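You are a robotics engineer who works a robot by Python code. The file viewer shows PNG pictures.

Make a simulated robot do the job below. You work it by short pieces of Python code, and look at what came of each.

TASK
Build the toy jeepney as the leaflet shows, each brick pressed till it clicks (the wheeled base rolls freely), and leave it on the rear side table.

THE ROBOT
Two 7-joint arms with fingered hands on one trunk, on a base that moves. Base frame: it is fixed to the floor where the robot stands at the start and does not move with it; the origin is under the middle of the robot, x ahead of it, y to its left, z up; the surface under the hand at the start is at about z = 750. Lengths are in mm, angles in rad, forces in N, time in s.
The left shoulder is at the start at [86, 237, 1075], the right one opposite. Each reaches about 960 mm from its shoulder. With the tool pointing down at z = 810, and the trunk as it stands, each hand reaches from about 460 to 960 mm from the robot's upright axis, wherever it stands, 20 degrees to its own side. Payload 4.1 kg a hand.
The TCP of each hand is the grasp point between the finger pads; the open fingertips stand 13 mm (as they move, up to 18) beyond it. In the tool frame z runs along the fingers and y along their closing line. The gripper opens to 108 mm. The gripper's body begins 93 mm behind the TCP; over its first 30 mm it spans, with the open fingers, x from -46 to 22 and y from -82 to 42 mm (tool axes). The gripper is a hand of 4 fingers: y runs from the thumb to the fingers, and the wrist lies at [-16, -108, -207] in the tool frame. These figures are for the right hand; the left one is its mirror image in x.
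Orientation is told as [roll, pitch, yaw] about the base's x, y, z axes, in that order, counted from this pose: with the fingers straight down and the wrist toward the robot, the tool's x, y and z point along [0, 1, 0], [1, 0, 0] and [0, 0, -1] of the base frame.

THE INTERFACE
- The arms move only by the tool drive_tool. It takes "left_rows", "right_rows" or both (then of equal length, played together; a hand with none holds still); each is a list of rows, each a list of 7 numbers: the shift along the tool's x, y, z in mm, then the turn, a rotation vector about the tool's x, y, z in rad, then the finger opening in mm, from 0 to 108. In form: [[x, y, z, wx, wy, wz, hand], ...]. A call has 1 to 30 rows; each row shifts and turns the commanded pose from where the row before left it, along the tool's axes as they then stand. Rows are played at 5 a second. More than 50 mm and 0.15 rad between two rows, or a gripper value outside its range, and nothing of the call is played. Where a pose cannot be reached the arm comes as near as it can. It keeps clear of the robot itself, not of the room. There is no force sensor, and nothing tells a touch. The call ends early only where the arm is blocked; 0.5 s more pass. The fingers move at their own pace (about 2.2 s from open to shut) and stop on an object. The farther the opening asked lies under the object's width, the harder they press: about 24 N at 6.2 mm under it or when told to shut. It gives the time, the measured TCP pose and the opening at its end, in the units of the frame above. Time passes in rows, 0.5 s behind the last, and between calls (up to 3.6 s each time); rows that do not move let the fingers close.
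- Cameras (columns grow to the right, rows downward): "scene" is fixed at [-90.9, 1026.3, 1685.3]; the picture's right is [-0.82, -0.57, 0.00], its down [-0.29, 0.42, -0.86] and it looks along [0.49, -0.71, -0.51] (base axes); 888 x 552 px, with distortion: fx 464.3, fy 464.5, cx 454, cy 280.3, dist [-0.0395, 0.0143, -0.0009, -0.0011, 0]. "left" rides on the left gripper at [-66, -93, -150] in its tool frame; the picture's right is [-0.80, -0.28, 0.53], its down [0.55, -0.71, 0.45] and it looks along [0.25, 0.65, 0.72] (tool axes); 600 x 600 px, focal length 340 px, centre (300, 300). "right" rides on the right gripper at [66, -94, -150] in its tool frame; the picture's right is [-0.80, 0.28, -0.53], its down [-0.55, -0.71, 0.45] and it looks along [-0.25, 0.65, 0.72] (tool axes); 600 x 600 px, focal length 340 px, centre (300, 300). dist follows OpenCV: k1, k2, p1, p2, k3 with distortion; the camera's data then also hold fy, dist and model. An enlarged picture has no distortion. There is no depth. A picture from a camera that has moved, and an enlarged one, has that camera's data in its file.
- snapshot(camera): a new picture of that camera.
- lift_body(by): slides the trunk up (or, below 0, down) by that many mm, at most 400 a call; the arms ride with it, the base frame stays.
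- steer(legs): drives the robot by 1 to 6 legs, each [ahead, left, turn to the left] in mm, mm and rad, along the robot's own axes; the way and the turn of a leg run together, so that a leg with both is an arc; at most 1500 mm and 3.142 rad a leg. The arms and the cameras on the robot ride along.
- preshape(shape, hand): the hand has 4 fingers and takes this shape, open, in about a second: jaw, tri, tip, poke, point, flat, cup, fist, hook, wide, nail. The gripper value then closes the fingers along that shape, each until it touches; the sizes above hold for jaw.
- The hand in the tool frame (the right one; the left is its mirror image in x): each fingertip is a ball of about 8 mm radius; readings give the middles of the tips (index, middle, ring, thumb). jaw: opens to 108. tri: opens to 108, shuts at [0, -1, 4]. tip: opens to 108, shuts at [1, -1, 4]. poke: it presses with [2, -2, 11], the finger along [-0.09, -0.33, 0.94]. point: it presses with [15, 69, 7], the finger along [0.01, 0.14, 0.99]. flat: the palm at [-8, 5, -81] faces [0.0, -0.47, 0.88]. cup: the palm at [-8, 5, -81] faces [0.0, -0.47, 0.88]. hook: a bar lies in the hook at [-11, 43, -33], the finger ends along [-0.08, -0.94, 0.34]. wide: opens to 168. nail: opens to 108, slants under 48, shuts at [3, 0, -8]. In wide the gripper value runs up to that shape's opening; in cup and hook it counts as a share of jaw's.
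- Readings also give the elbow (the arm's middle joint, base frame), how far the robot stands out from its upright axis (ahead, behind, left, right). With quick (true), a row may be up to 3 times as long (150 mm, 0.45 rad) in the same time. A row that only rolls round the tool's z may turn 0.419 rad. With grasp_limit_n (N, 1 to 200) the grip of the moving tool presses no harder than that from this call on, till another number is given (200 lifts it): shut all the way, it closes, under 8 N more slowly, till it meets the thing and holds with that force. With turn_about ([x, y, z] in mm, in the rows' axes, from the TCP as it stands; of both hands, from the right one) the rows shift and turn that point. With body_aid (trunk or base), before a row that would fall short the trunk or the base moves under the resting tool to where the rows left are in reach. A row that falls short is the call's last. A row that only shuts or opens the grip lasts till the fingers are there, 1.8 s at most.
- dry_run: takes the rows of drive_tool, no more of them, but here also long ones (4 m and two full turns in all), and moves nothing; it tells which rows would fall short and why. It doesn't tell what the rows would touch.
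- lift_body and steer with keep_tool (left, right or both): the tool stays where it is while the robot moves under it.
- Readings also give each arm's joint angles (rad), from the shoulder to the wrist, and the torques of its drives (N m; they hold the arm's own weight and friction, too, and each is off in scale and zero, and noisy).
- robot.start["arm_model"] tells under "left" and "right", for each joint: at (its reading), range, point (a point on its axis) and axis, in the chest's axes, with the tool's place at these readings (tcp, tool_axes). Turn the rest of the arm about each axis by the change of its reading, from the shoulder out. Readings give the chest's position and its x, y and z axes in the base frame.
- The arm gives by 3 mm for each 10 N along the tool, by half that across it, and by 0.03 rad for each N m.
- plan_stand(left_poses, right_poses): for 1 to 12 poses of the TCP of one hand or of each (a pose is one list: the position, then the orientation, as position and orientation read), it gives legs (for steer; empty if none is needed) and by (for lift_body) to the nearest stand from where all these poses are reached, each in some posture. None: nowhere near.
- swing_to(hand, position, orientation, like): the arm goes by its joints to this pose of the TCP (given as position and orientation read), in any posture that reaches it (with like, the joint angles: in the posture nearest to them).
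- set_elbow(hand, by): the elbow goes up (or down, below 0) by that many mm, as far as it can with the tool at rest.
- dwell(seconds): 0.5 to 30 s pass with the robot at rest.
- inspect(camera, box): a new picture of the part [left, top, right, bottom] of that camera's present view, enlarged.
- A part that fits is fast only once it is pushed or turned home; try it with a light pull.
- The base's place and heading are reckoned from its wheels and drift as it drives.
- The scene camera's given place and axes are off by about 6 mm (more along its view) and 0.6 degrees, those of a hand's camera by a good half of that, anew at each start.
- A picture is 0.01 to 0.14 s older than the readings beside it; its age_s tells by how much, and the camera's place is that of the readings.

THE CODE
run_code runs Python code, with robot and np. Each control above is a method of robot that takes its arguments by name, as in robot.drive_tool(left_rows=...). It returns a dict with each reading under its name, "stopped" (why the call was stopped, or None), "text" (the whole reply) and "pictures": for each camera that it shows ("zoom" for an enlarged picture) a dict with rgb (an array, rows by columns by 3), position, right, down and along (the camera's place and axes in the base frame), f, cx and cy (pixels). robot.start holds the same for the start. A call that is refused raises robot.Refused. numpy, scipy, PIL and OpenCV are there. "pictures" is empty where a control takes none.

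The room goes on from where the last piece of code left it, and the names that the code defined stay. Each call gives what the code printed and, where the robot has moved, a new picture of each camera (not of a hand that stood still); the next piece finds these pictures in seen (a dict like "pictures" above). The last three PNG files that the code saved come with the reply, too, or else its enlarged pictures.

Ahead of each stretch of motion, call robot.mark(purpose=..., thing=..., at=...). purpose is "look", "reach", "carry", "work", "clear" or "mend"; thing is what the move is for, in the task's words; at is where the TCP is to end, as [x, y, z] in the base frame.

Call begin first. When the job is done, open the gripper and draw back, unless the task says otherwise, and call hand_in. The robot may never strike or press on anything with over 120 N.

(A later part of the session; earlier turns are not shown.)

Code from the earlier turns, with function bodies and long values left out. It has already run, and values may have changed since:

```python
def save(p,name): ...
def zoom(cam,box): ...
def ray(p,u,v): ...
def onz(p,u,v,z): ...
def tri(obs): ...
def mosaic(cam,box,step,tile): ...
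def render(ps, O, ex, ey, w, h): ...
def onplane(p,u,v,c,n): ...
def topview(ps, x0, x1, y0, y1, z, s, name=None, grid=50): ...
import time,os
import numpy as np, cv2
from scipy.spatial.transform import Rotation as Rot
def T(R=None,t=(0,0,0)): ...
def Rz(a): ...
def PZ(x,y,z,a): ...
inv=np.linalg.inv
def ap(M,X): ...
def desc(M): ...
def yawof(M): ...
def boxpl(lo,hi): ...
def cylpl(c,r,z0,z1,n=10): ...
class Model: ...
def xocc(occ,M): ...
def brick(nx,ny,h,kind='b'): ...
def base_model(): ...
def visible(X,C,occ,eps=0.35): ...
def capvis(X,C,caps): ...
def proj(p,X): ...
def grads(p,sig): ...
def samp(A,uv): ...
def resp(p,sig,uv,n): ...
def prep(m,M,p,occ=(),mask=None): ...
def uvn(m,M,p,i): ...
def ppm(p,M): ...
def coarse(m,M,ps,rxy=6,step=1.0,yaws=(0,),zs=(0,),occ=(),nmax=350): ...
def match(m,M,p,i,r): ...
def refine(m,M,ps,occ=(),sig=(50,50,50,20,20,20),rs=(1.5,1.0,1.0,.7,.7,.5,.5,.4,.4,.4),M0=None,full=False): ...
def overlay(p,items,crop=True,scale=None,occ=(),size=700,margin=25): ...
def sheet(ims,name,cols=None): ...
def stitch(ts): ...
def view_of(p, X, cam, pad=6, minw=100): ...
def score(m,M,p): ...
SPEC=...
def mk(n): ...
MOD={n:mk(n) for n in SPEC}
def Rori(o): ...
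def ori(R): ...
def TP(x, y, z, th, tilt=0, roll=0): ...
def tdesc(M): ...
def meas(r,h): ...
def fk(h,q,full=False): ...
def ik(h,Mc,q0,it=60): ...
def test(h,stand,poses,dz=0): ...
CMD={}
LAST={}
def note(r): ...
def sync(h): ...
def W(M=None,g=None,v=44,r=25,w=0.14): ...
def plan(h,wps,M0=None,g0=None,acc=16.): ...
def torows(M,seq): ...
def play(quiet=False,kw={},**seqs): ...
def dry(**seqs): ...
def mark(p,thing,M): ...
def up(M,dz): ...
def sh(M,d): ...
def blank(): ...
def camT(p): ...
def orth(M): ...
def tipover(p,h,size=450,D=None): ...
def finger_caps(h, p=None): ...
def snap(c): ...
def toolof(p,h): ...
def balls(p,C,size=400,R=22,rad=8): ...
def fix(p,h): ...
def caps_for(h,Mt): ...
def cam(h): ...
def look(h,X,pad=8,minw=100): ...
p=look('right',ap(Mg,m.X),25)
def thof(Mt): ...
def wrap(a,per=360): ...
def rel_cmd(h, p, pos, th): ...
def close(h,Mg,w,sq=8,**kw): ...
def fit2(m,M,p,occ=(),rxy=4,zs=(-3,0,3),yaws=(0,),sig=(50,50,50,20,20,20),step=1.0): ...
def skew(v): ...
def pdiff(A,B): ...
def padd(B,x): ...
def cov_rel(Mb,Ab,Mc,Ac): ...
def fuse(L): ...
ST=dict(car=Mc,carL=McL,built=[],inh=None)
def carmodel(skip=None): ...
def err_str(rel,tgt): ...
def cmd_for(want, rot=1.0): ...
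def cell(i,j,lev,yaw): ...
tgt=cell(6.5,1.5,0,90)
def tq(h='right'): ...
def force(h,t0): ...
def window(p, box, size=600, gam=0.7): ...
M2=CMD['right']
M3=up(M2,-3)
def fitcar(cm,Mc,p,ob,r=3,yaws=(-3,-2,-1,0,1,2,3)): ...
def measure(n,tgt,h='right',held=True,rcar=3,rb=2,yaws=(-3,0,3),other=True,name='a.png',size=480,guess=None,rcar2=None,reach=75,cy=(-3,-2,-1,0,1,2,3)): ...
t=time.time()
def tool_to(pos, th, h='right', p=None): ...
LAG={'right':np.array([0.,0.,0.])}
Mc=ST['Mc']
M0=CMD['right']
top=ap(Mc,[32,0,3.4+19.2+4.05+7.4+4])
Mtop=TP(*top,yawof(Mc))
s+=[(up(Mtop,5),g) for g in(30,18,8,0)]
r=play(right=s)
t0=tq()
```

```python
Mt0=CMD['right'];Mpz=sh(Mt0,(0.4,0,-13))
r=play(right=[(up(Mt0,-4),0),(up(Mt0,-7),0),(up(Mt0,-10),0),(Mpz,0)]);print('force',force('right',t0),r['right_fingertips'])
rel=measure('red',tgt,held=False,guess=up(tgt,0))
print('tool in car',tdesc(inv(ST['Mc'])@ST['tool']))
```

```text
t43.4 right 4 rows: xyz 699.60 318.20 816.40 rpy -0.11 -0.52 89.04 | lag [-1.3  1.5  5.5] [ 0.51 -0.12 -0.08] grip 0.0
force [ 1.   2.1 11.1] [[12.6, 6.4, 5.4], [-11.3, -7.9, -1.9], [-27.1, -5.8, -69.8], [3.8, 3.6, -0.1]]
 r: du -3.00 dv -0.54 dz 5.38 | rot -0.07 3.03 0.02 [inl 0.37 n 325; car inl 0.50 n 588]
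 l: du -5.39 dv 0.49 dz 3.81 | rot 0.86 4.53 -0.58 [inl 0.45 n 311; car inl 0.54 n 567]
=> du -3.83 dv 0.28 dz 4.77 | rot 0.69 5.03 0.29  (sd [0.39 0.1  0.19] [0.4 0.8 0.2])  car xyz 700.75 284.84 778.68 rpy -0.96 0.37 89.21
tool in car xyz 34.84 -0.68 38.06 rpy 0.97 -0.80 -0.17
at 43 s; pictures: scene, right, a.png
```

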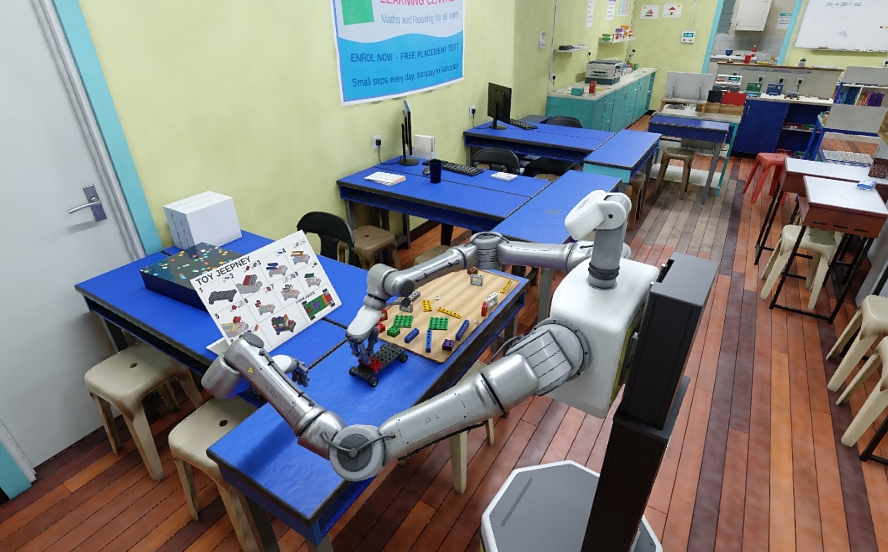

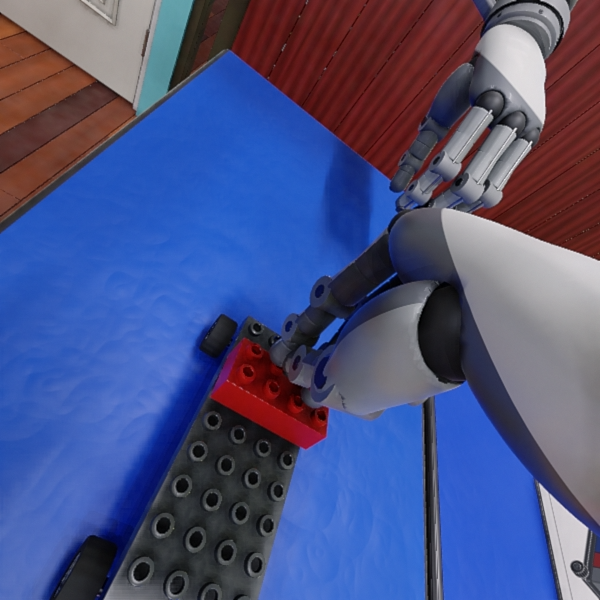

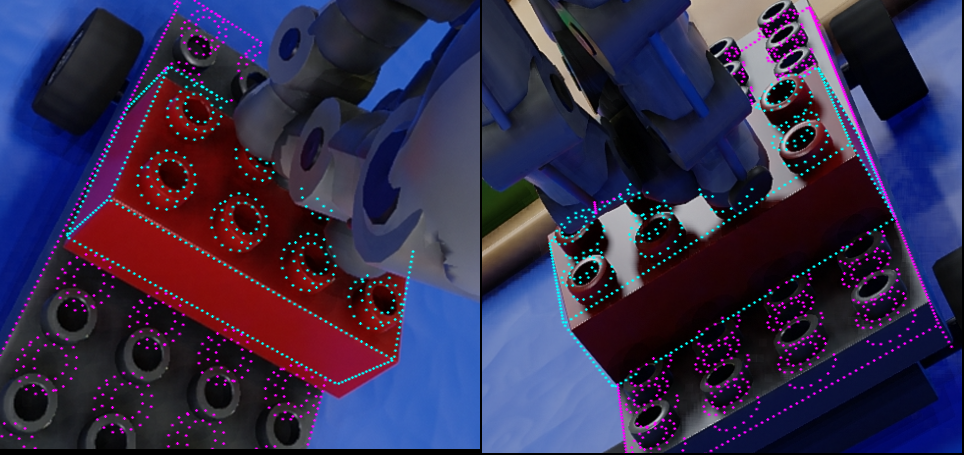

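```python
def refit_car(h,skip=None,ru=14,rv=3,cy=(-3,-1.5,0,1.5,3),occ=(),Mc=None,p=None):
    key={'right':'car','left':'carL'}[h];cm=carmodel(skip);Mc=ST[key] if Mc is None else Mc
    if p is None: p=look(h,ap(Mc,cm.X),10)
    best=[]
    for du in np.arange(-ru,ru+.1,2*rv+1) if ru else [0]:
        M,sc=coarse(cm,Mc@T(t=(du,0,0)),[p],rxy=rv,zs=(-1.5,0,1.5),yaws=cy,occ=occ,nmax=200);best.append((sc,M))
    best.sort(key=lambda b:-b[0]);res=[]
    for sc,M in best[:3]:
        M,_=refine(cm,M,[p],occ=occ,rs=(1.5,1,1,.7,.5,.4));res.append((score(cm,M,p),M,_))
    res.sort(key=lambda b:-b[0]);print(h,'car',[(round(s,2),np.round(M[:3,3],1).tolist()) for s,M,_ in res],res[0][2]);ST[key]=res[0][1];return res[0][1]
ST['car']=PZ(700.6,285.3,780.5,89.2);Mc=refit_car('right');print(desc(Mc))
Mc=refit_car('left');print(desc(Mc))
g=tgt.copy();g=T(Rot.from_euler('y',8,degrees=True).as_matrix(),(32,0,3.5))@T(Rz(90))
rel=measure('red',tgt,held=False,guess=g,rcar=1,cy=(0,))
print('tool in car',tdesc(inv(ST['Mc'])@ST['tool']))
```

```text
right car [(np.float64(0.54), [700.0, 276.9, 780.8]), (np.float64(0.48), [700.2, 292.9, 780.8]), (np.float64(0.39), [699.8, 274.6, 781.4])] inl 0.67 n 832 med 0.14
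xyz 699.98 276.88 780.80 rpy 0.58 0.42 89.13
left car [(np.float64(0.4), [699.8, 272.3, 778.7]), (np.float64(0.4), [699.9, 270.2, 777.6]), (np.float64(0.36), [700.2, 288.1, 778.6])] inl 0.51 n 1142 med 0.11
xyz 699.83 272.34 778.69 rpy -0.30 0.01 88.90
 r: du 0.54 dv -0.00 dz 3.07 | rot -0.19 12.09 0.03 [inl 0.80 n 333; car inl 0.87 n 580]
 l: du -0.31 dv 0.08 dz 3.63 | rot 0.03 12.63 -0.16 [inl 0.84 n 301; car inl 0.90 n 532]
=> du 0.29 dv 0.15 dz 3.70 | rot 0.02 12.15 0.00  (sd [0.13 0.07 0.12] [0.2 0.3 0.2])  car xyz 700.06 276.94 780.67 rpy 0.53 0.28 89.19
tool in car xyz 42.81 -0.26 36.06 rpy -0.53 -0.72 -0.13
at 43 s; pictures: a.png
```

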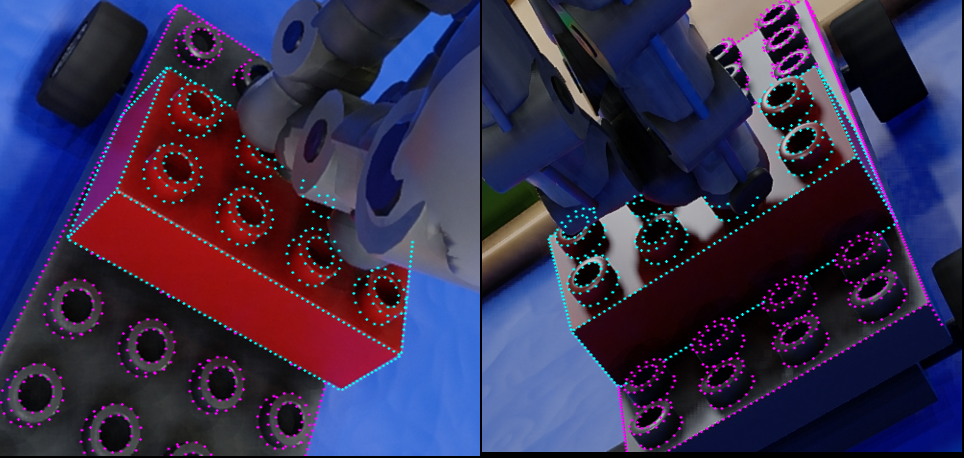

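```python
M0=CMD['right']
mark('mend','red 2x4 brick',up(M0,24))
r=play(right=[(up(M0,4),0),(up(M0,9),0),(up(M0,16),6),(up(M0,22),16),(up(M0,24),26),(up(M0,24),30)]);print(r['right_fingertips'])
Mc=refit_car('right',ru=7);refit_car('left',ru=7)
for a in(0,6,12):
    g=T(Rot.from_euler('y',a,degrees=True).as_matrix(),(32,0,3.6))@T(Rz(90))
    p=look('right',ap(Mc@g,MOD['red'].X)) if a==0 else p
    M,info=refine(MOD['red'],Mc@g,[p]);print(a,err_str(inv(Mc)@M,tgt),info)
sheet([p['rgb'],look('left',ap(ST['carL']@g,MOD['red'].X))['rgb']],'a.png')
```

```text
t45.6 right 6 rows: xyz 699.70 316.50 833.90 rpy -0.06 -0.29 89.09 | lag [-1.2 -0.2 -1. ] [ 0.29 -0.06 -0.02] grip 28.8
[[10.2, 22.7, 4.5], [-8.7, 22.4, 3.8], [-26.5, -7.7, -59.5], [-1.1, -23.2, 2.5]]
right car [(np.float64(0.41), [700.8, 269.7, 781.1]), (np.float64(0.39), [701.1, 285.7, 781.1]), (np.float64(0.26), [701.4, 273.8, 778.9])] inl 0.51 n 890 med 0.15
left car [(np.float64(0.32), [699.9, 280.0, 778.4]), (np.float64(0.31), [700.9, 264.3, 778.3]), (np.float64(0.31), [701.0, 264.7, 778.3])] inl 0.39 n 1146 med 0.16
0 du -0.49 dv 0.82 dz 3.98 | rot 0.96 0.36 0.52 inl 0.35 n 331 med 0.13
6 du 0.48 dv 0.78 dz 3.87 | rot 0.98 3.75 0.31 inl 0.41 n 327 med 0.13
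12 du -0.67 dv 0.81 dz 4.00 | rot 0.80 12.36 -0.98 inl 0.37 n 320 med 0.14
at 46 s; pictures: scene, right, a.png
```

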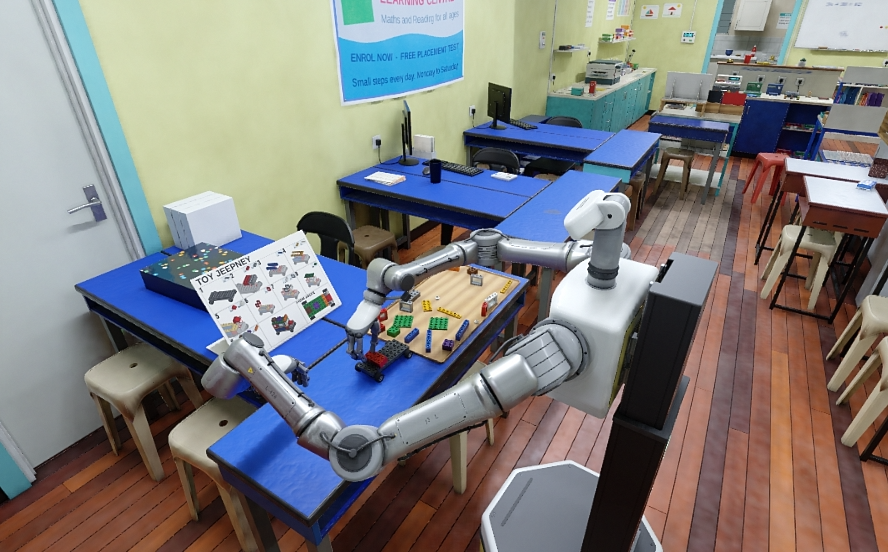

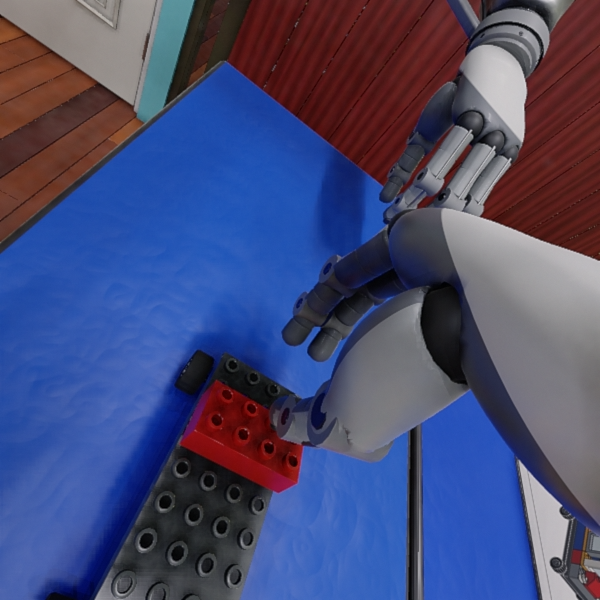

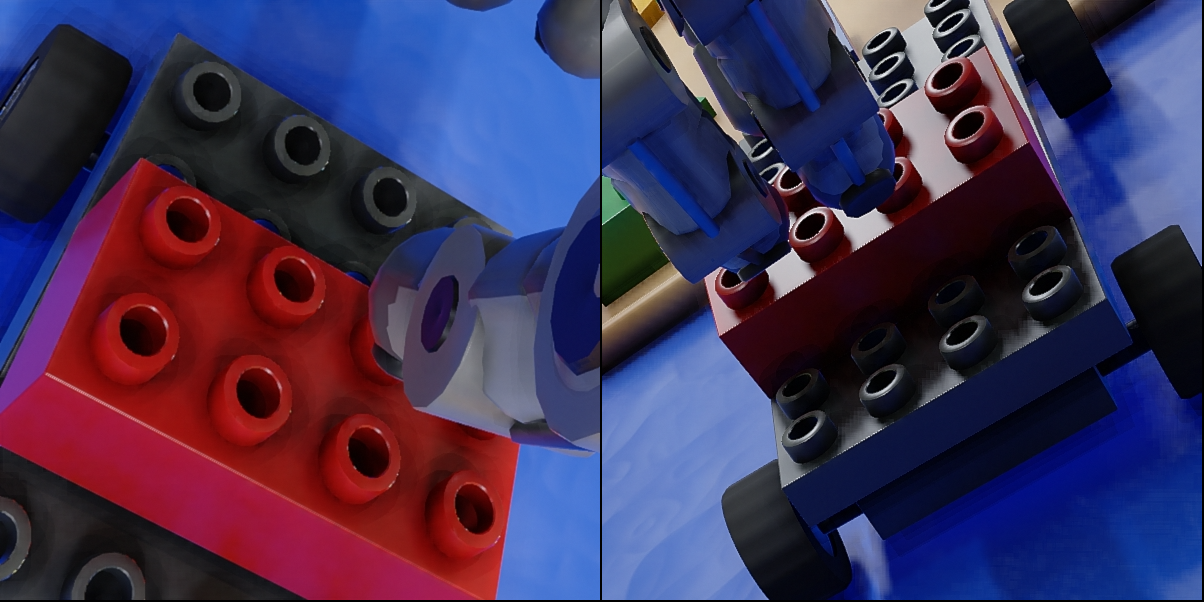

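```python
ST['car']=PZ(700,254,780.7,89.2);ST['carL']=PZ(700,249,778.5,89.2)
g=T(Rot.from_euler('y',10,degrees=True).as_matrix(),(32,0,3.6))@T(Rz(90))
Mc=refit_car('right',ru=7,occ=xocc(MOD['red'].occ,ST['car']@g));refit_car('left',ru=7,occ=xocc(MOD['red'].occ,ST['carL']@g))
rel=measure('red',tgt,held=False,guess=g,rcar=1,cy=(0,))
print('tool in car',tdesc(inv(ST['Mc'])@ST['tool']))
sheet([zoom('scene',[310,310,458,402])['rgb']],'b.png')
```

```text
right car [(np.float64(0.52), [700.6, 253.7, 780.8]), (np.float64(0.32), [700.6, 245.0, 780.5]), (np.float64(0.3), [701.1, 257.8, 779.3])] inl 0.85 n 559 med 0.14
left car [(np.float64(0.43), [699.3, 248.2, 778.6]), (np.float64(0.37), [699.1, 244.2, 776.6]), (np.float64(0.35), [699.3, 250.0, 779.0])] inl 0.77 n 711 med 0.10
 r: du 0.31 dv 0.19 dz 3.29 | rot 0.22 12.50 0.05 [inl 0.81 n 362; car inl 0.85 n 579]
 l: du -0.32 dv 0.09 dz 3.53 | rot -0.07 12.62 -0.09 [inl 0.86 n 282; car inl 0.92 n 550]
=> du 0.22 dv 0.18 dz 3.65 | rot 0.04 12.41 -0.03  (sd [0.12 0.07 0.13] [0.2 0.3 0.2])  car xyz 700.64 253.60 780.86 rpy 0.32 0.02 89.18
tool in car xyz 65.47 0.13 53.81 rpy -0.39 -0.23 -0.11
at 46 s; pictures: a.png, b.png
```

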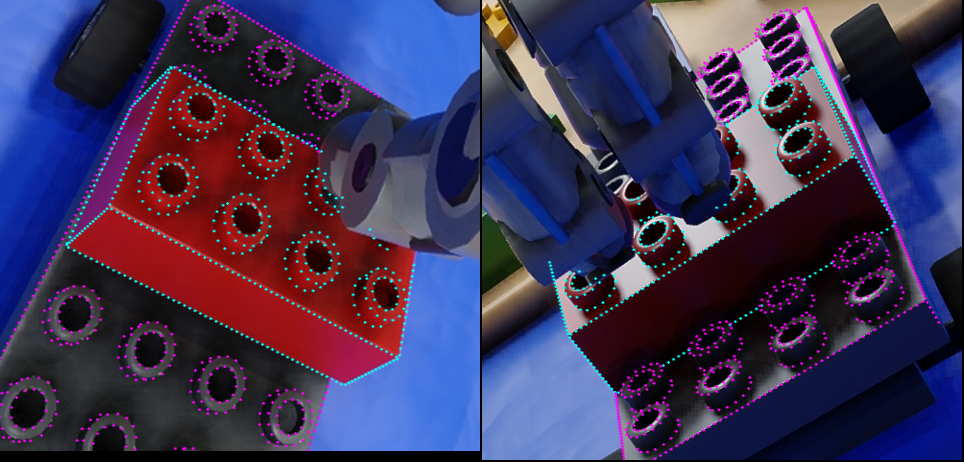

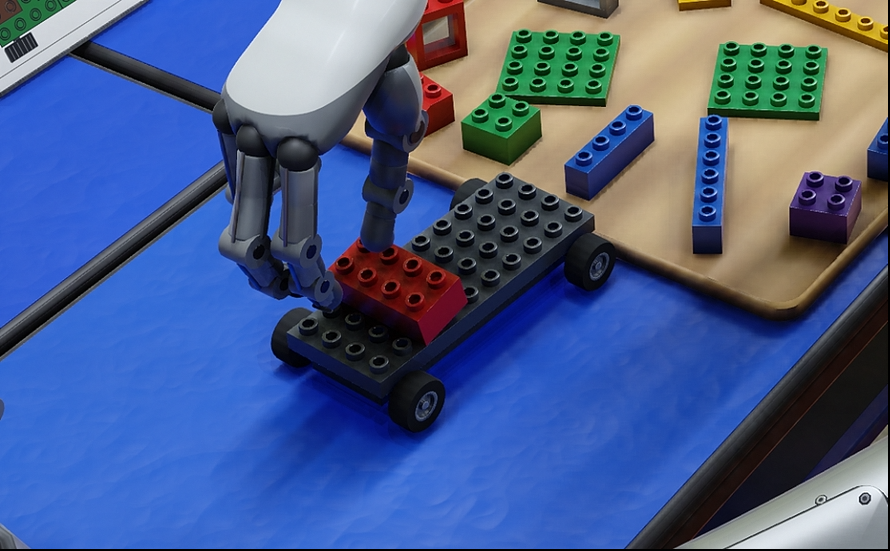

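```python
Mc=ST['Mc'];th=yawof(Mc)-90
def tip_pose(pos,th,tip,tilt=0,roll=0):
    M=TP(0,0,0,th,tilt,roll);M[:3,3]=np.asarray(pos)-M[:3,:3]@np.asarray(tip,float);return M
TIP70=np.array([-0.7,43.2,4.4])
Mpre=tip_pose(ap(Mc,[36.5,0,35.8+6]),th,TIP70);print(tdesc(Mpre))
mark('mend','red 2x4 brick',Mpre)
s=plan('right',[W(up(Mpre,7),70,r=6),W(Mpre,70,v=8)]);print(len(s),dry(right=s).split('\n')[0])
r=play(right=s);t0=tq();print(r['right_fingertips'])
rel=measure('red',tgt,held=False,guess=g,rcar=3,cy=(0,))
tips=ap(inv(ST['Mc'])@ST['tool'],r['right_fingertips']);print('tips in car',np.round(tips,1))
q,_,McL=ST['ims'][1];sheet([balls(q,ap(McL,tips[:2]),500,30)],'b.png')
```

```text
xyz 658.21 291.42 827.04 rpy 0.00 0.00 -0.82
14 every row is in reach
t48.9 right 14 rows: xyz 657.10 291.40 827.80 rpy -0.29 0.00 -0.63 | lag [-1.1 -0.   0.8] [-0.29  0.    0.19] grip 69.9
[[10.6, 42.6, 3.9], [-8.8, 41.7, 4.6], [-26.5, -7.7, -59.5], [-4.0, -42.7, 3.5]]
 r: du -0.39 dv -0.69 dz 2.53 | rot -0.15 12.62 -0.10 [inl 0.82 n 267; car inl 0.77 n 538]
 l: du -1.04 dv 0.01 dz 3.30 | rot 0.17 12.70 -0.38 [inl 0.89 n 341; car inl 0.90 n 596]
=> du -0.05 dv 0.09 dz 3.67 | rot 0.12 12.53 -0.18  (sd [0.15 0.09 0.13] [0.2 0.3 0.2])  car xyz 698.21 253.04 780.82 rpy 0.44 -0.00 89.02
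tips in car [[ 49.   -2.1  41. ]
 [ 29.6  -1.3  40.4]
 [ 11.8  48.3 104.3]
 [ 34.   83.1  41.1]]
at 49 s; pictures: scene, right, a.png, b.png
```

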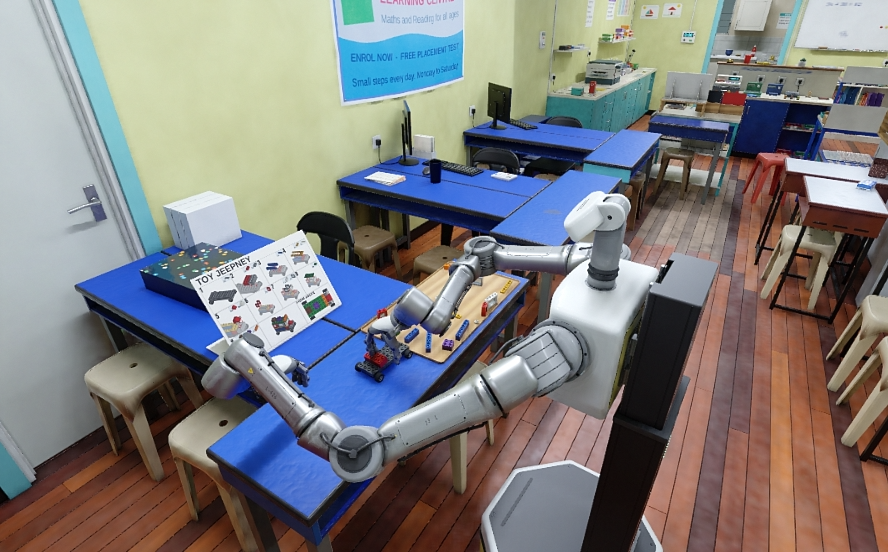

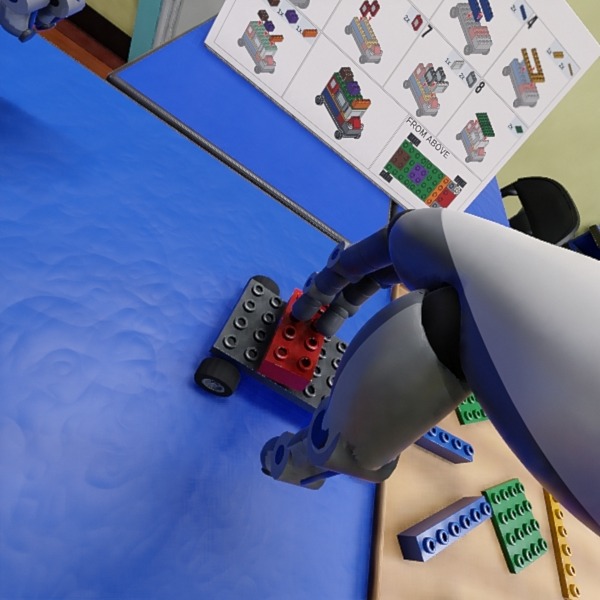

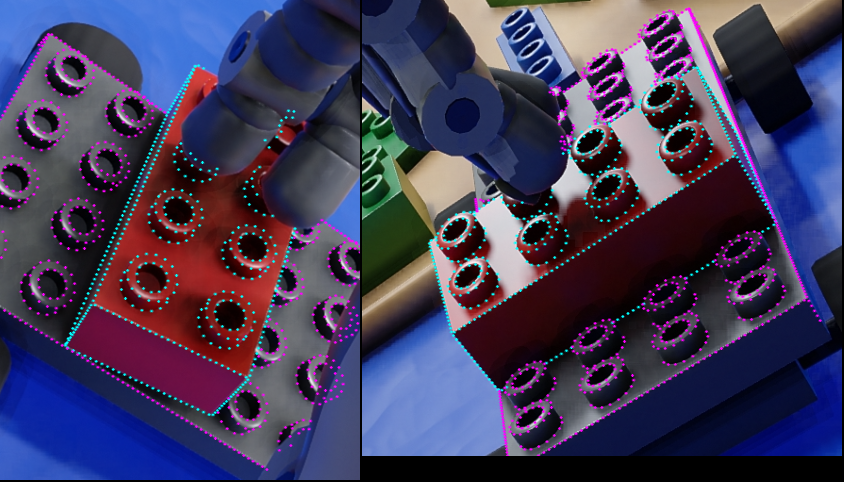

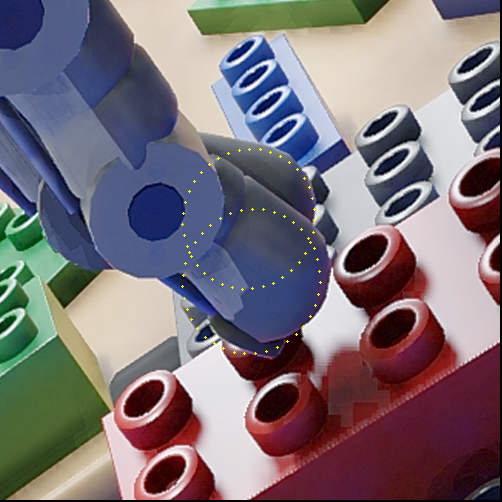

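```python
Mc=ST['Mc'];M0=sh(CMD['right'],Mc[:3,:3]@[-2.6,0.5,0])
mark('work','red 2x4 brick',up(M0,-14.5))
r=play(right=[(up(M0,-z),70) for z in(2,4,6,8,10,12,14.5)]);print('force',force('right',t0),r['right_fingertips'])
def state(n,tgt,guesses,ru=7,h='right',**k):
    o=xocc(MOD[n].occ,ST['car']@tgt);refit_car('right',n,ru=ru,occ=o,cy=(-1.5,0,1.5));refit_car('left',n,ru=ru,occ=xocc(MOD[n].occ,ST['carL']@tgt),cy=(-1.5,0,1.5))
    cm=carmodel(n);best=[]
    ps=[(look(hh,ap(ST[kk]@tgt,MOD[n].X),12),ST[kk]) for hh,kk in(('right','car'),('left','carL'))]
    for g in guesses:
        best.append((sum(score(MOD[n],Mc@g,p) for p,Mc in ps),g))
    best.sort(key=lambda b:-b[0])
    rel=measure(n,tgt,held=False,guess=best[0][1],rcar=1,cy=(0,),rb=0,h=h,**k)
    print('tips in car',np.round(ap(inv(ST['Mc'])@ST['tool'],LAST[h+'_fingertips']),1).tolist());return rel
def tilts(tgt,dzs=(0,1.2,2.4,3.6),ay=(-12,-8,-4,0,4,8,12),ax=(0,)):
    return [T(Rot.from_euler('xy',[b,a],degrees=True).as_matrix()@tgt[:3,:3],tgt[:3,3]+(0,0,dz)) for dz in dzs for a in ay for b in ax]
rel=state('red',tgt,tilts(tgt))
```

```text
t50.7 right 7 rows: xyz 655.50 288.60 816.40 rpy -0.34 -0.63 -0.63 | lag [-2.2 -0.2  3.9] [-0.35 -0.63  0.19] grip 70.6
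force [ 0.8  1.2 11.5] [[10.6, 42.6, 3.9], [-8.8, 41.7, 4.6], [-26.5, -7.7, -59.5], [-4.0, -42.7, 3.5]]
right car [(np.float64(0.5), [699.0, 255.2, 782.0]), (np.float64(0.31), [699.1, 257.5, 781.7]), (np.float64(0.26), [698.3, 249.6, 782.1])] inl 0.72 n 488 med 0.11
left car [(np.float64(0.47), [698.3, 251.8, 778.9]), (np.float64(0.47), [698.3, 251.8, 778.9]), (np.float64(0.33), [698.2, 244.4, 778.8])] inl 0.76 n 752 med 0.09
 r: du -0.49 dv -0.84 dz 1.25 | rot -0.15 5.14 -0.12 [inl 0.89 n 308; car inl 0.77 n 532]
 l: du -1.02 dv 0.02 dz 2.31 | rot 0.08 5.34 -0.12 [inl 0.88 n 325; car inl 0.88 n 590]
=> du -0.15 dv 0.09 dz 2.60 | rot 0.09 5.08 -0.13  (sd [0.13 0.09 0.13] [0.2 0.3 0.2])  car xyz 698.85 255.23 782.10 rpy 0.46 0.04 89.07
tips in car [[42.4, -1.2, 31.8], [23.0, -0.4, 31.2], [5.2, 50.0, 94.4], [27.3, 84.0, 30.7]]
at 51 s; pictures: scene, right, a.png
```

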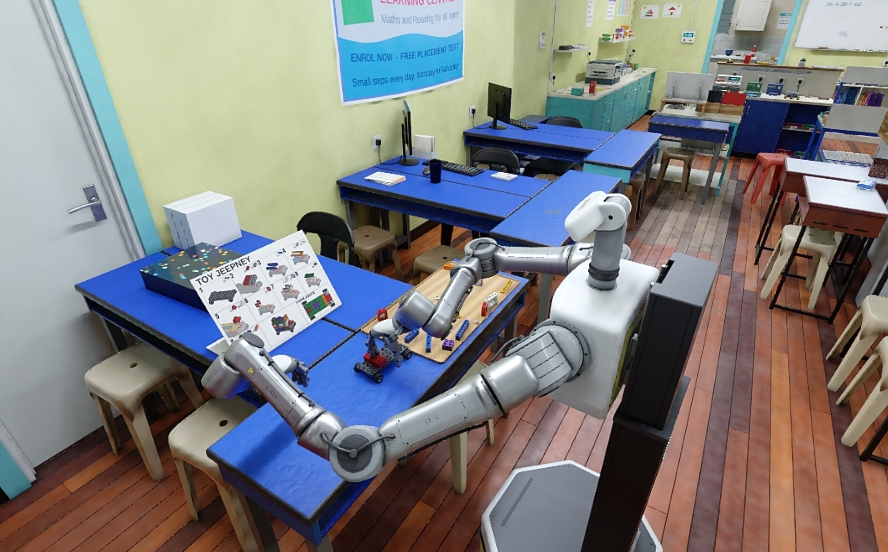

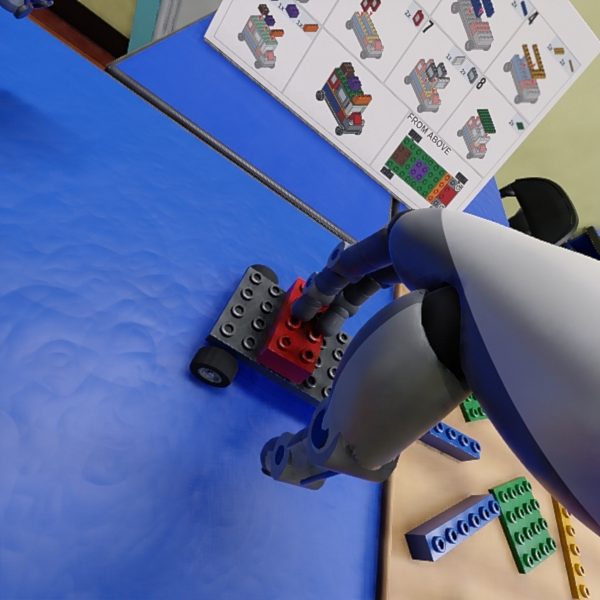

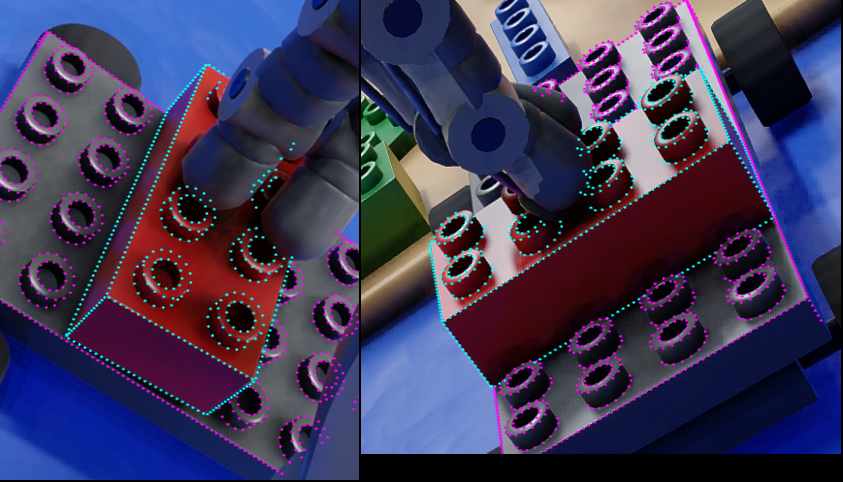

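```python
M0=CMD['right']
r=play(right=[(up(M0,-z),70) for z in(2,4,6)]);print('force',force('right',t0),r['right_fingertips'])
rel=state('red',tgt,tilts(tgt,ay=(-4,-2,0,2,4)),ru=0)
```

```text
t51.8 right 3 rows: xyz 656.80 289.90 815.20 rpy -0.00 -1.32 -0.63 | lag [-0.9  1.1  8.7] [-0.02 -1.32  0.19] grip 70.7
force [-0.5  3.5 19.9] [[8.8, 41.9, 3.7], [-9.9, 41.6, 4.5], [-26.5, -7.7, -59.5], [-4.0, -42.7, 3.5]]
right car [(np.float64(0.51), [698.0, 257.5, 780.7])] inl 0.68 n 523 med 0.11
left car [(np.float64(0.49), [697.1, 254.0, 777.7])] inl 0.79 n 745 med 0.09
 r: du -0.39 dv -0.71 dz 0.24 | rot 1.64 1.09 -0.10 [inl 0.91 n 295; car inl 0.73 n 527]
 l: du -0.48 dv 0.12 dz 1.40 | rot 1.86 1.45 0.03 [inl 0.88 n 327; car inl 0.89 n 609]
=> du -0.11 dv 0.16 dz 1.45 | rot 1.88 1.16 -0.09  (sd [0.13 0.09 0.13] [0.2 0.3 0.2])  car xyz 697.94 257.52 780.82 rpy 0.43 0.02 89.11
tips in car [[39.2, -0.7, 30.6], [20.5, -0.5, 29.8], [3.6, 50.6, 92.2], [26.0, 83.8, 28.2]]
at 52 s; pictures: scene, a.png
```

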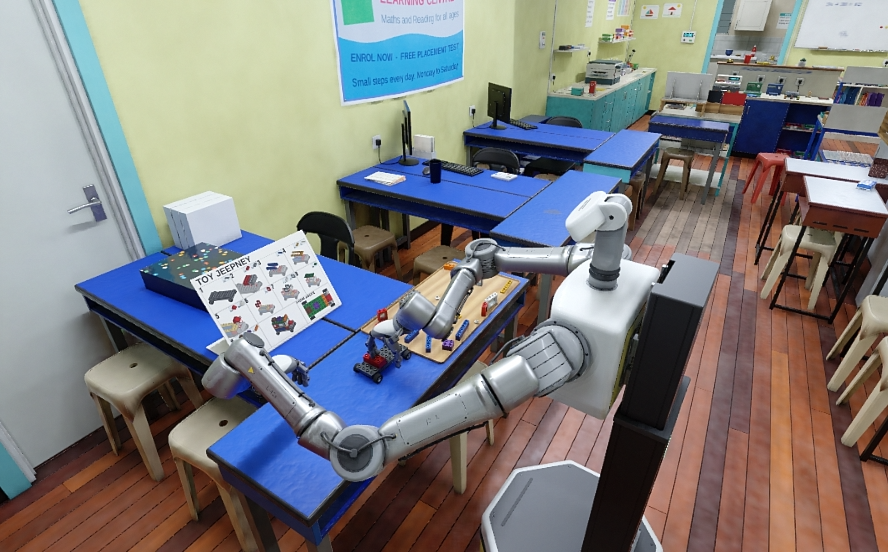

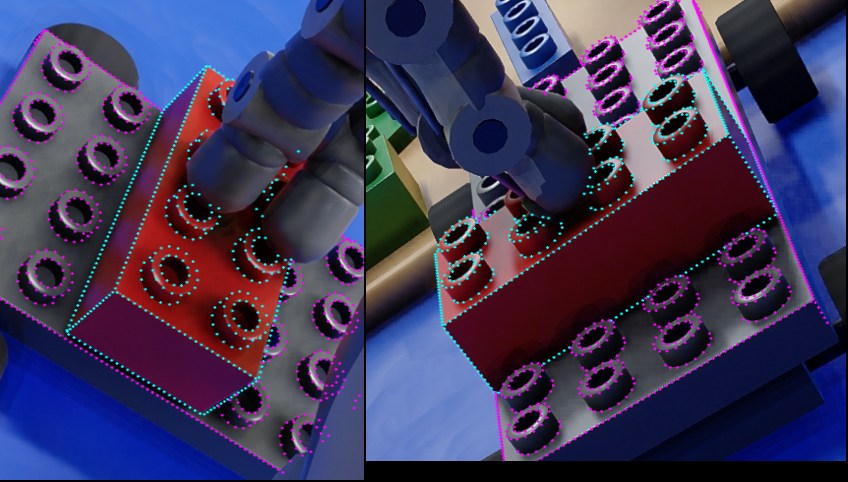

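```python
M0=CMD['right']
r=play(right=[(up(M0,-z),70) for z in(2.5,5)]);print('force',force('right',t0),r['right_fingertips'])
rel=state('red',tgt,tilts(tgt,ay=(-2,0,2),ax=(0,1.5),dzs=(0,.7,1.4)),ru=0)
```

```text
t52.5 right 2 rows: xyz 657.10 288.40 813.80 rpy 0.23 -1.89 -0.52 | lag [-0.6 -0.4 12.3] [ 0.21 -1.89  0.31] grip 71.3
force [-1.   3.9 29.8] [[8.6, 41.7, 4.0], [-8.8, 42.4, 3.4], [-26.5, -7.7, -59.5], [-4.0, -42.7, 3.5]]
right car [(np.float64(0.51), [699.4, 260.2, 781.2])] inl 0.73 n 488 med 0.11
left car [(np.float64(0.5), [699.0, 255.9, 778.5])] inl 0.75 n 694 med 0.10
 r: du -0.36 dv -0.77 dz 0.01 | rot 1.79 0.15 -0.03 [inl 0.93 n 294; car inl 0.73 n 534]
 l: du -0.33 dv 0.16 dz 1.32 | rot 2.02 0.64 -0.02 [inl 0.86 n 330; car inl 0.89 n 617]
=> du -0.09 dv 0.17 dz 1.29 | rot 2.03 0.32 -0.08  (sd [0.12 0.09 0.12] [0.2 0.3 0.2])  car xyz 699.22 260.20 781.39 rpy 0.36 0.06 89.17
tips in car [[38.0, -0.2, 30.2], [20.6, -1.0, 30.8], [2.2, 51.5, 91.5], [24.8, 84.1, 27.2]]
at 53 s; pictures: scene, a.png
```

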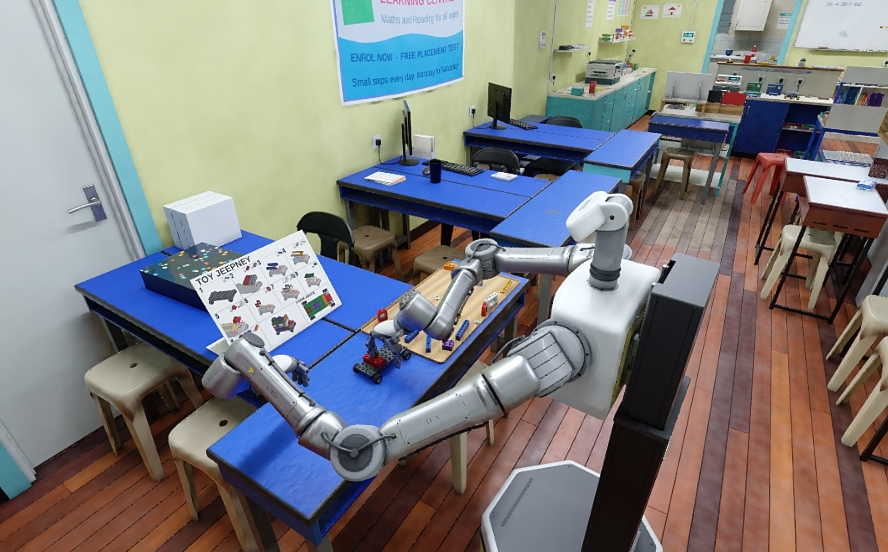

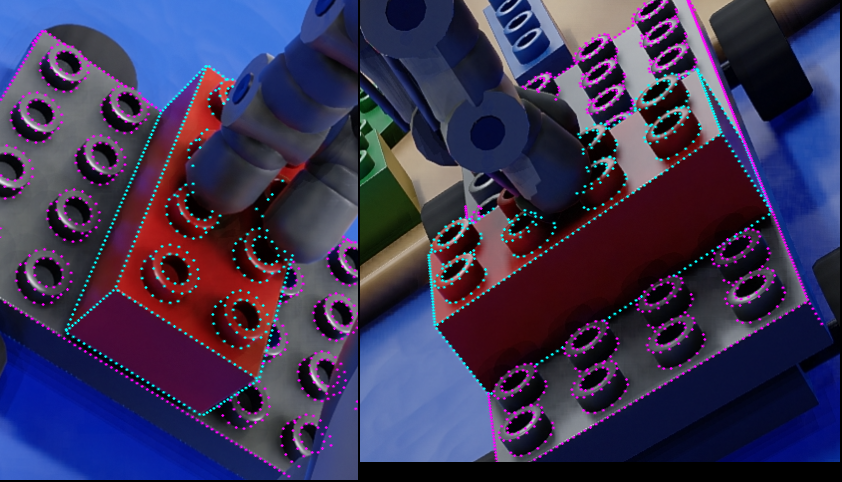

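```python
M0=CMD['right'];Mc=ST['Mc']
d=Mc[:3,:3]@[2.5,17,0]
Mu=up(M0,17);Mv=sh(Mu,d)
mark('work','red 2x4 brick',up(Mv,-13))
s=[(up(M0,z),70) for z in(5,10,14,17)]+[(sh(Mu,d*f),70) for f in(.35,.75,1)]
r=play(right=s)
rel=state('red',tgt,tilts(tgt,ay=(-2,0,2),ax=(0,1.5),dzs=(0,.7,1.4,2.4)),ru=7)
```

```text
t54.5 right 7 rows: xyz 640.80 291.90 819.30 rpy -0.11 0.06 -0.57 | lag [0.1 0.3 0.6] [-0.11  0.06  0.25] grip 71.7
right car [(np.float64(0.17), [701.7, 264.2, 779.8]), (np.float64(0.17), [698.4, 262.2, 779.7]), (np.float64(0.14), [701.6, 254.8, 779.0])] inl 0.16 n 555 med 0.19
left car [(np.float64(0.17), [696.1, 255.1, 776.9]), (np.float64(0.17), [696.1, 261.1, 778.9]), (np.float64(0.16), [695.8, 248.0, 777.0])] inl 0.24 n 759 med 0.17
 r: du -0.12 dv -1.86 dz -0.41 | rot -1.15 -1.02 0.53 [inl 0.19 n 272; car inl 0.19 n 568]
 l: du -0.89 dv -0.54 dz 0.91 | rot -0.84 -0.36 -0.13 [inl 0.21 n 358; car inl 0.24 n 678]
=> du 0.25 dv -0.36 dz 1.30 | rot -0.90 -0.66 0.26  (sd [0.31 0.31 0.27] [0.5 0.7 0.6])  car xyz 702.78 264.04 778.01 rpy 1.38 0.50 90.91
tips in car [[36.2, 17.9, 37.5], [17.3, 19.0, 36.3], [1.6, 71.1, 99.1], [25.3, 104.1, 35.4]]
at 55 s; pictures: scene, right, a.png
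```

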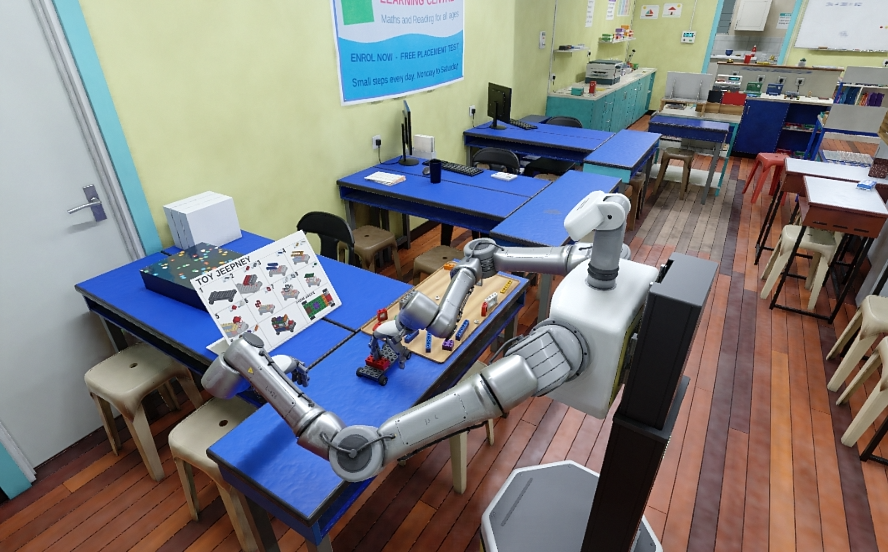

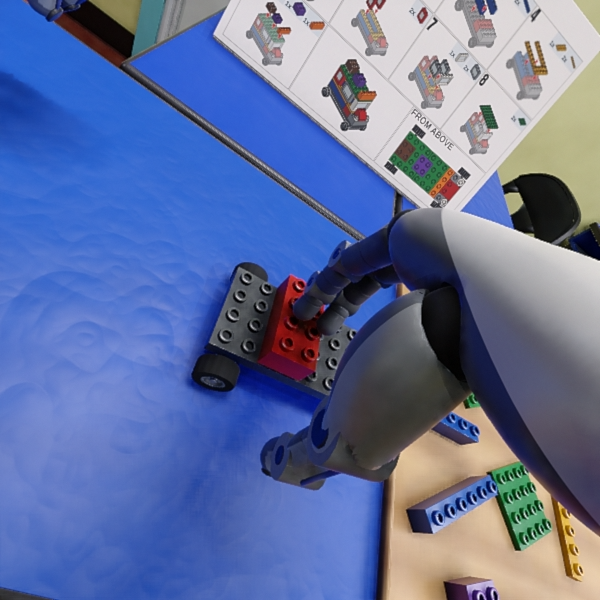

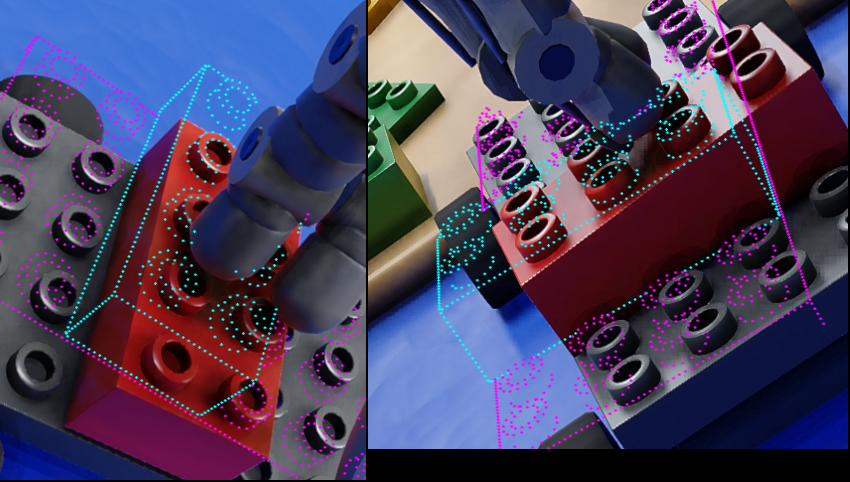

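```python
def find_car(h,skip=None,extra=None,r=24,yaws=np.arange(-15,15.1,3),Mc=None,dz=(0,)):
    key={'right':'car','left':'carL'}[h];cm=carmodel(skip);Mc=ST[key] if Mc is None else Mc
    if extra: cm.join(*extra)
    X=ap(Mc,np.vstack([cm.X+(r,r,0),cm.X-(r,r,0)]));p=look(h,X,10);res=[]
    for a in yaws:
        M,sc=coarse(cm,Mc@T(Rz(a)),[p],rxy=r,step=1.5,zs=dz,nmax=250);res.append((sc,M))
    res.sort(key=lambda b:-b[0]);out=[]
    for sc,M in res[:4]:
        M,_=coarse(cm,M,[p],rxy=2,zs=(-1.5,0,1.5),yaws=(-1.5,0,1.5));M,info=refine(cm,M,[p]);out.append((score(cm,M,p),M,info))
    out.sort(key=lambda b:-b[0]);print(h,[round(o[0],2) for o in out],desc(out[0][1]),out[0][2]);ST[key]=out[0][1];return p
ex=(MOD['red'],up(tgt,1.3))
find_car('right','red',ex,Mc=PZ(685,260,781,89));find_car('left','red',ex,Mc=PZ(685,256,778.5,89))
rel=state('red',tgt,tilts(tgt,ay=(-2,0,2),ax=(0,1.5),dzs=(0,.7,1.4,2.4)),ru=0)
tips=ap(inv(ST['Mc'])@ST['tool'],LAST['right_fingertips'])
q,_,McL=ST['ims'][1];sheet([balls(q,ap(McL,tips[:2]),600,30)],'b.png')
```

```text
right [np.float64(0.57), np.float64(0.56), np.float64(0.52), np.float64(0.3)] xyz 689.33 262.22 780.63 rpy 0.37 0.00 97.23 inl 0.60 n 906 med 0.18
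left [np.float64(0.6), np.float64(0.6), np.float64(0.45), np.float64(0.31)] xyz 687.08 257.90 776.22 rpy -0.20 -0.02 96.86 inl 0.62 n 950 med 0.16
right car [(np.float64(0.48), [689.3, 262.2, 780.8])] inl 0.67 n 578 med 0.12
left car [(np.float64(0.43), [686.8, 259.1, 776.8])] inl 0.78 n 654 med 0.09
 r: du -0.59 dv -0.70 dz -0.10 | rot 1.73 0.04 0.01 [inl 0.90 n 311; car inl 0.75 n 557]
 l: du -1.20 dv 0.06 dz 0.79 | rot 1.91 0.51 0.16 [inl 0.89 n 304; car inl 0.93 n 528]
=> du -0.25 dv 0.05 dz 1.08 | rot 1.98 0.14 -0.02  (sd [0.13 0.09 0.12] [0.2 0.3 0.2])  car xyz 689.21 262.17 780.81 rpy 0.42 0.06 97.15
tips in car [[38.3, -0.5, 34.9], [19.6, 2.6, 33.8], [10.0, 55.0, 97.5], [36.8, 86.4, 34.3]]
at 55 s; pictures: a.png, b.png
```

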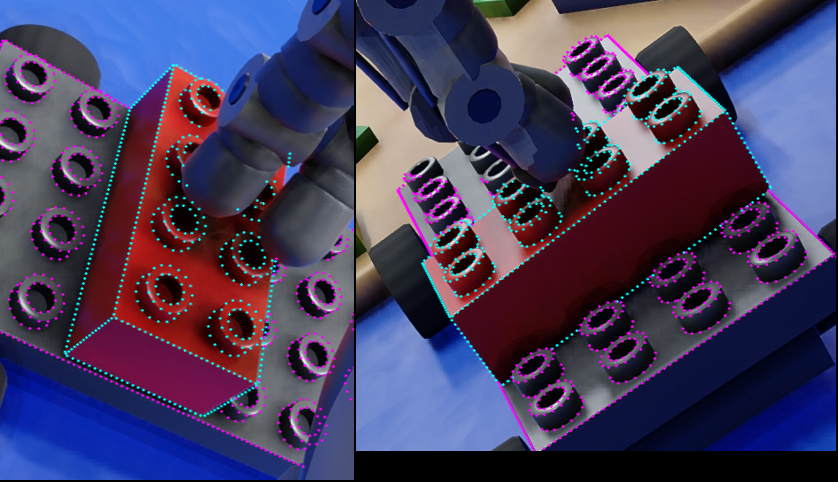

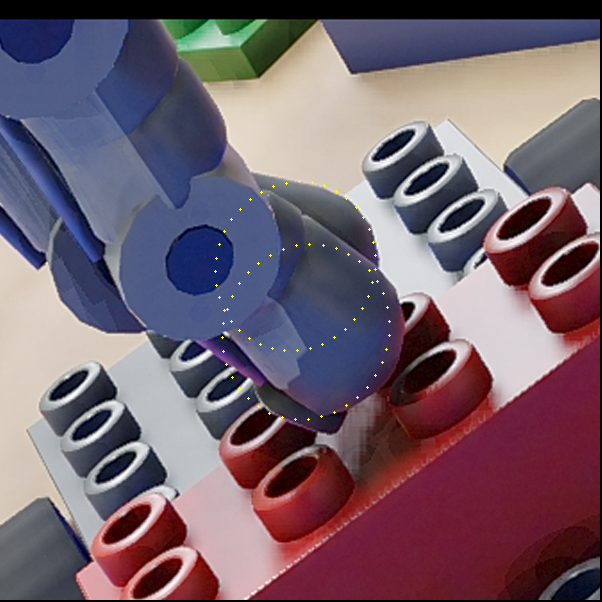

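```python
def true_to_cmd(Mtrue,h='right'):
    # uses the offset between commanded pose and the tool as last seen in free air
    N=Mtrue.copy();N[:3,3]-=LAG[h];return N
def set_lag(h='right'): LAG[h]=ST['tool'][:3,3]-CMD[h][:3,3]
set_lag();print(LAG)
Mc=ST['Mc'];th=yawof(Mc)-90
def fpose(u,v,z,Mc=None,tip=None,dth=0):
    Mc=ST['Mc'] if Mc is None else Mc
    Mf=PZ(*Mc[:3,3],yawof(Mc))
    return true_to_cmd(tip_pose(ap(Mf,[u,v,z]),yawof(Mc)-90+dth,(0,42.3,4.2) if tip is None else tip))
A=fpose(32,16.5,42);B=fpose(32,16.5,19)
mark('work','red 2x4 brick',B)
s=plan('right',[W(up(CMD['right'],9),70,v=6,r=3),W(A,70,v=10,r=3),W(up(B,15),70,v=6,r=0),W(B,70,v=3.5)])
r=play(right=s);print('force',force('right',t0),r['right_fingertips'])
rel=state('red',tgt,tilts(tgt,ay=(-2,0,2),ax=(-1.5,0,1.5),dzs=(0,.7,1.4)),ru=7)
```

```text
{'right': array([1.20250122, 0.01869577, 0.44051031])}
t56.9 right 10 rows: xyz 625.50 286.30 813.60 rpy -0.06 -1.78 7.51 | lag [-0.2 -0.3 10. ] [ 0.17 -1.77  0.36] grip 71.0
force [ 2.5  3.7 28.2] [[9.1, 41.2, 5.0], [-9.0, 40.7, 3.8], [-26.5, -7.7, -59.5], [-4.0, -42.7, 3.5]]
right car [(np.float64(0.5), [688.3, 263.9, 780.7]), (np.float64(0.31), [686.5, 266.4, 782.5]), (np.float64(0.26), [689.5, 252.1, 781.0])] inl 0.68 n 551 med 0.10
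left car [(np.float64(0.43), [687.7, 261.4, 779.0]), (np.float64(0.35), [688.4, 257.4, 776.6]), (np.float64(0.29), [686.9, 268.1, 778.6])] inl 0.71 n 706 med 0.09
 r: du -0.41 dv -0.94 dz -0.64 | rot -0.22 -1.34 -0.04 [inl 0.89 n 220; car inl 0.74 n 546]
 l: du -1.12 dv 0.01 dz 0.15 | rot -0.01 -1.10 0.15 [inl 0.89 n 279; car inl 0.90 n 502]
=> du -0.12 dv 0.00 dz 0.48 | rot -0.02 -1.38 -0.06  (sd [0.13 0.1  0.12] [0.2 0.3 0.2])  car xyz 688.20 263.91 780.88 rpy 0.23 0.03 97.50
tips in car [[40.3, 16.5, 29.3], [22.2, 17.1, 30.5], [4.7, 67.9, 91.8], [27.4, 100.4, 27.6]]
at 57 s; pictures: scene, right, a.png
```

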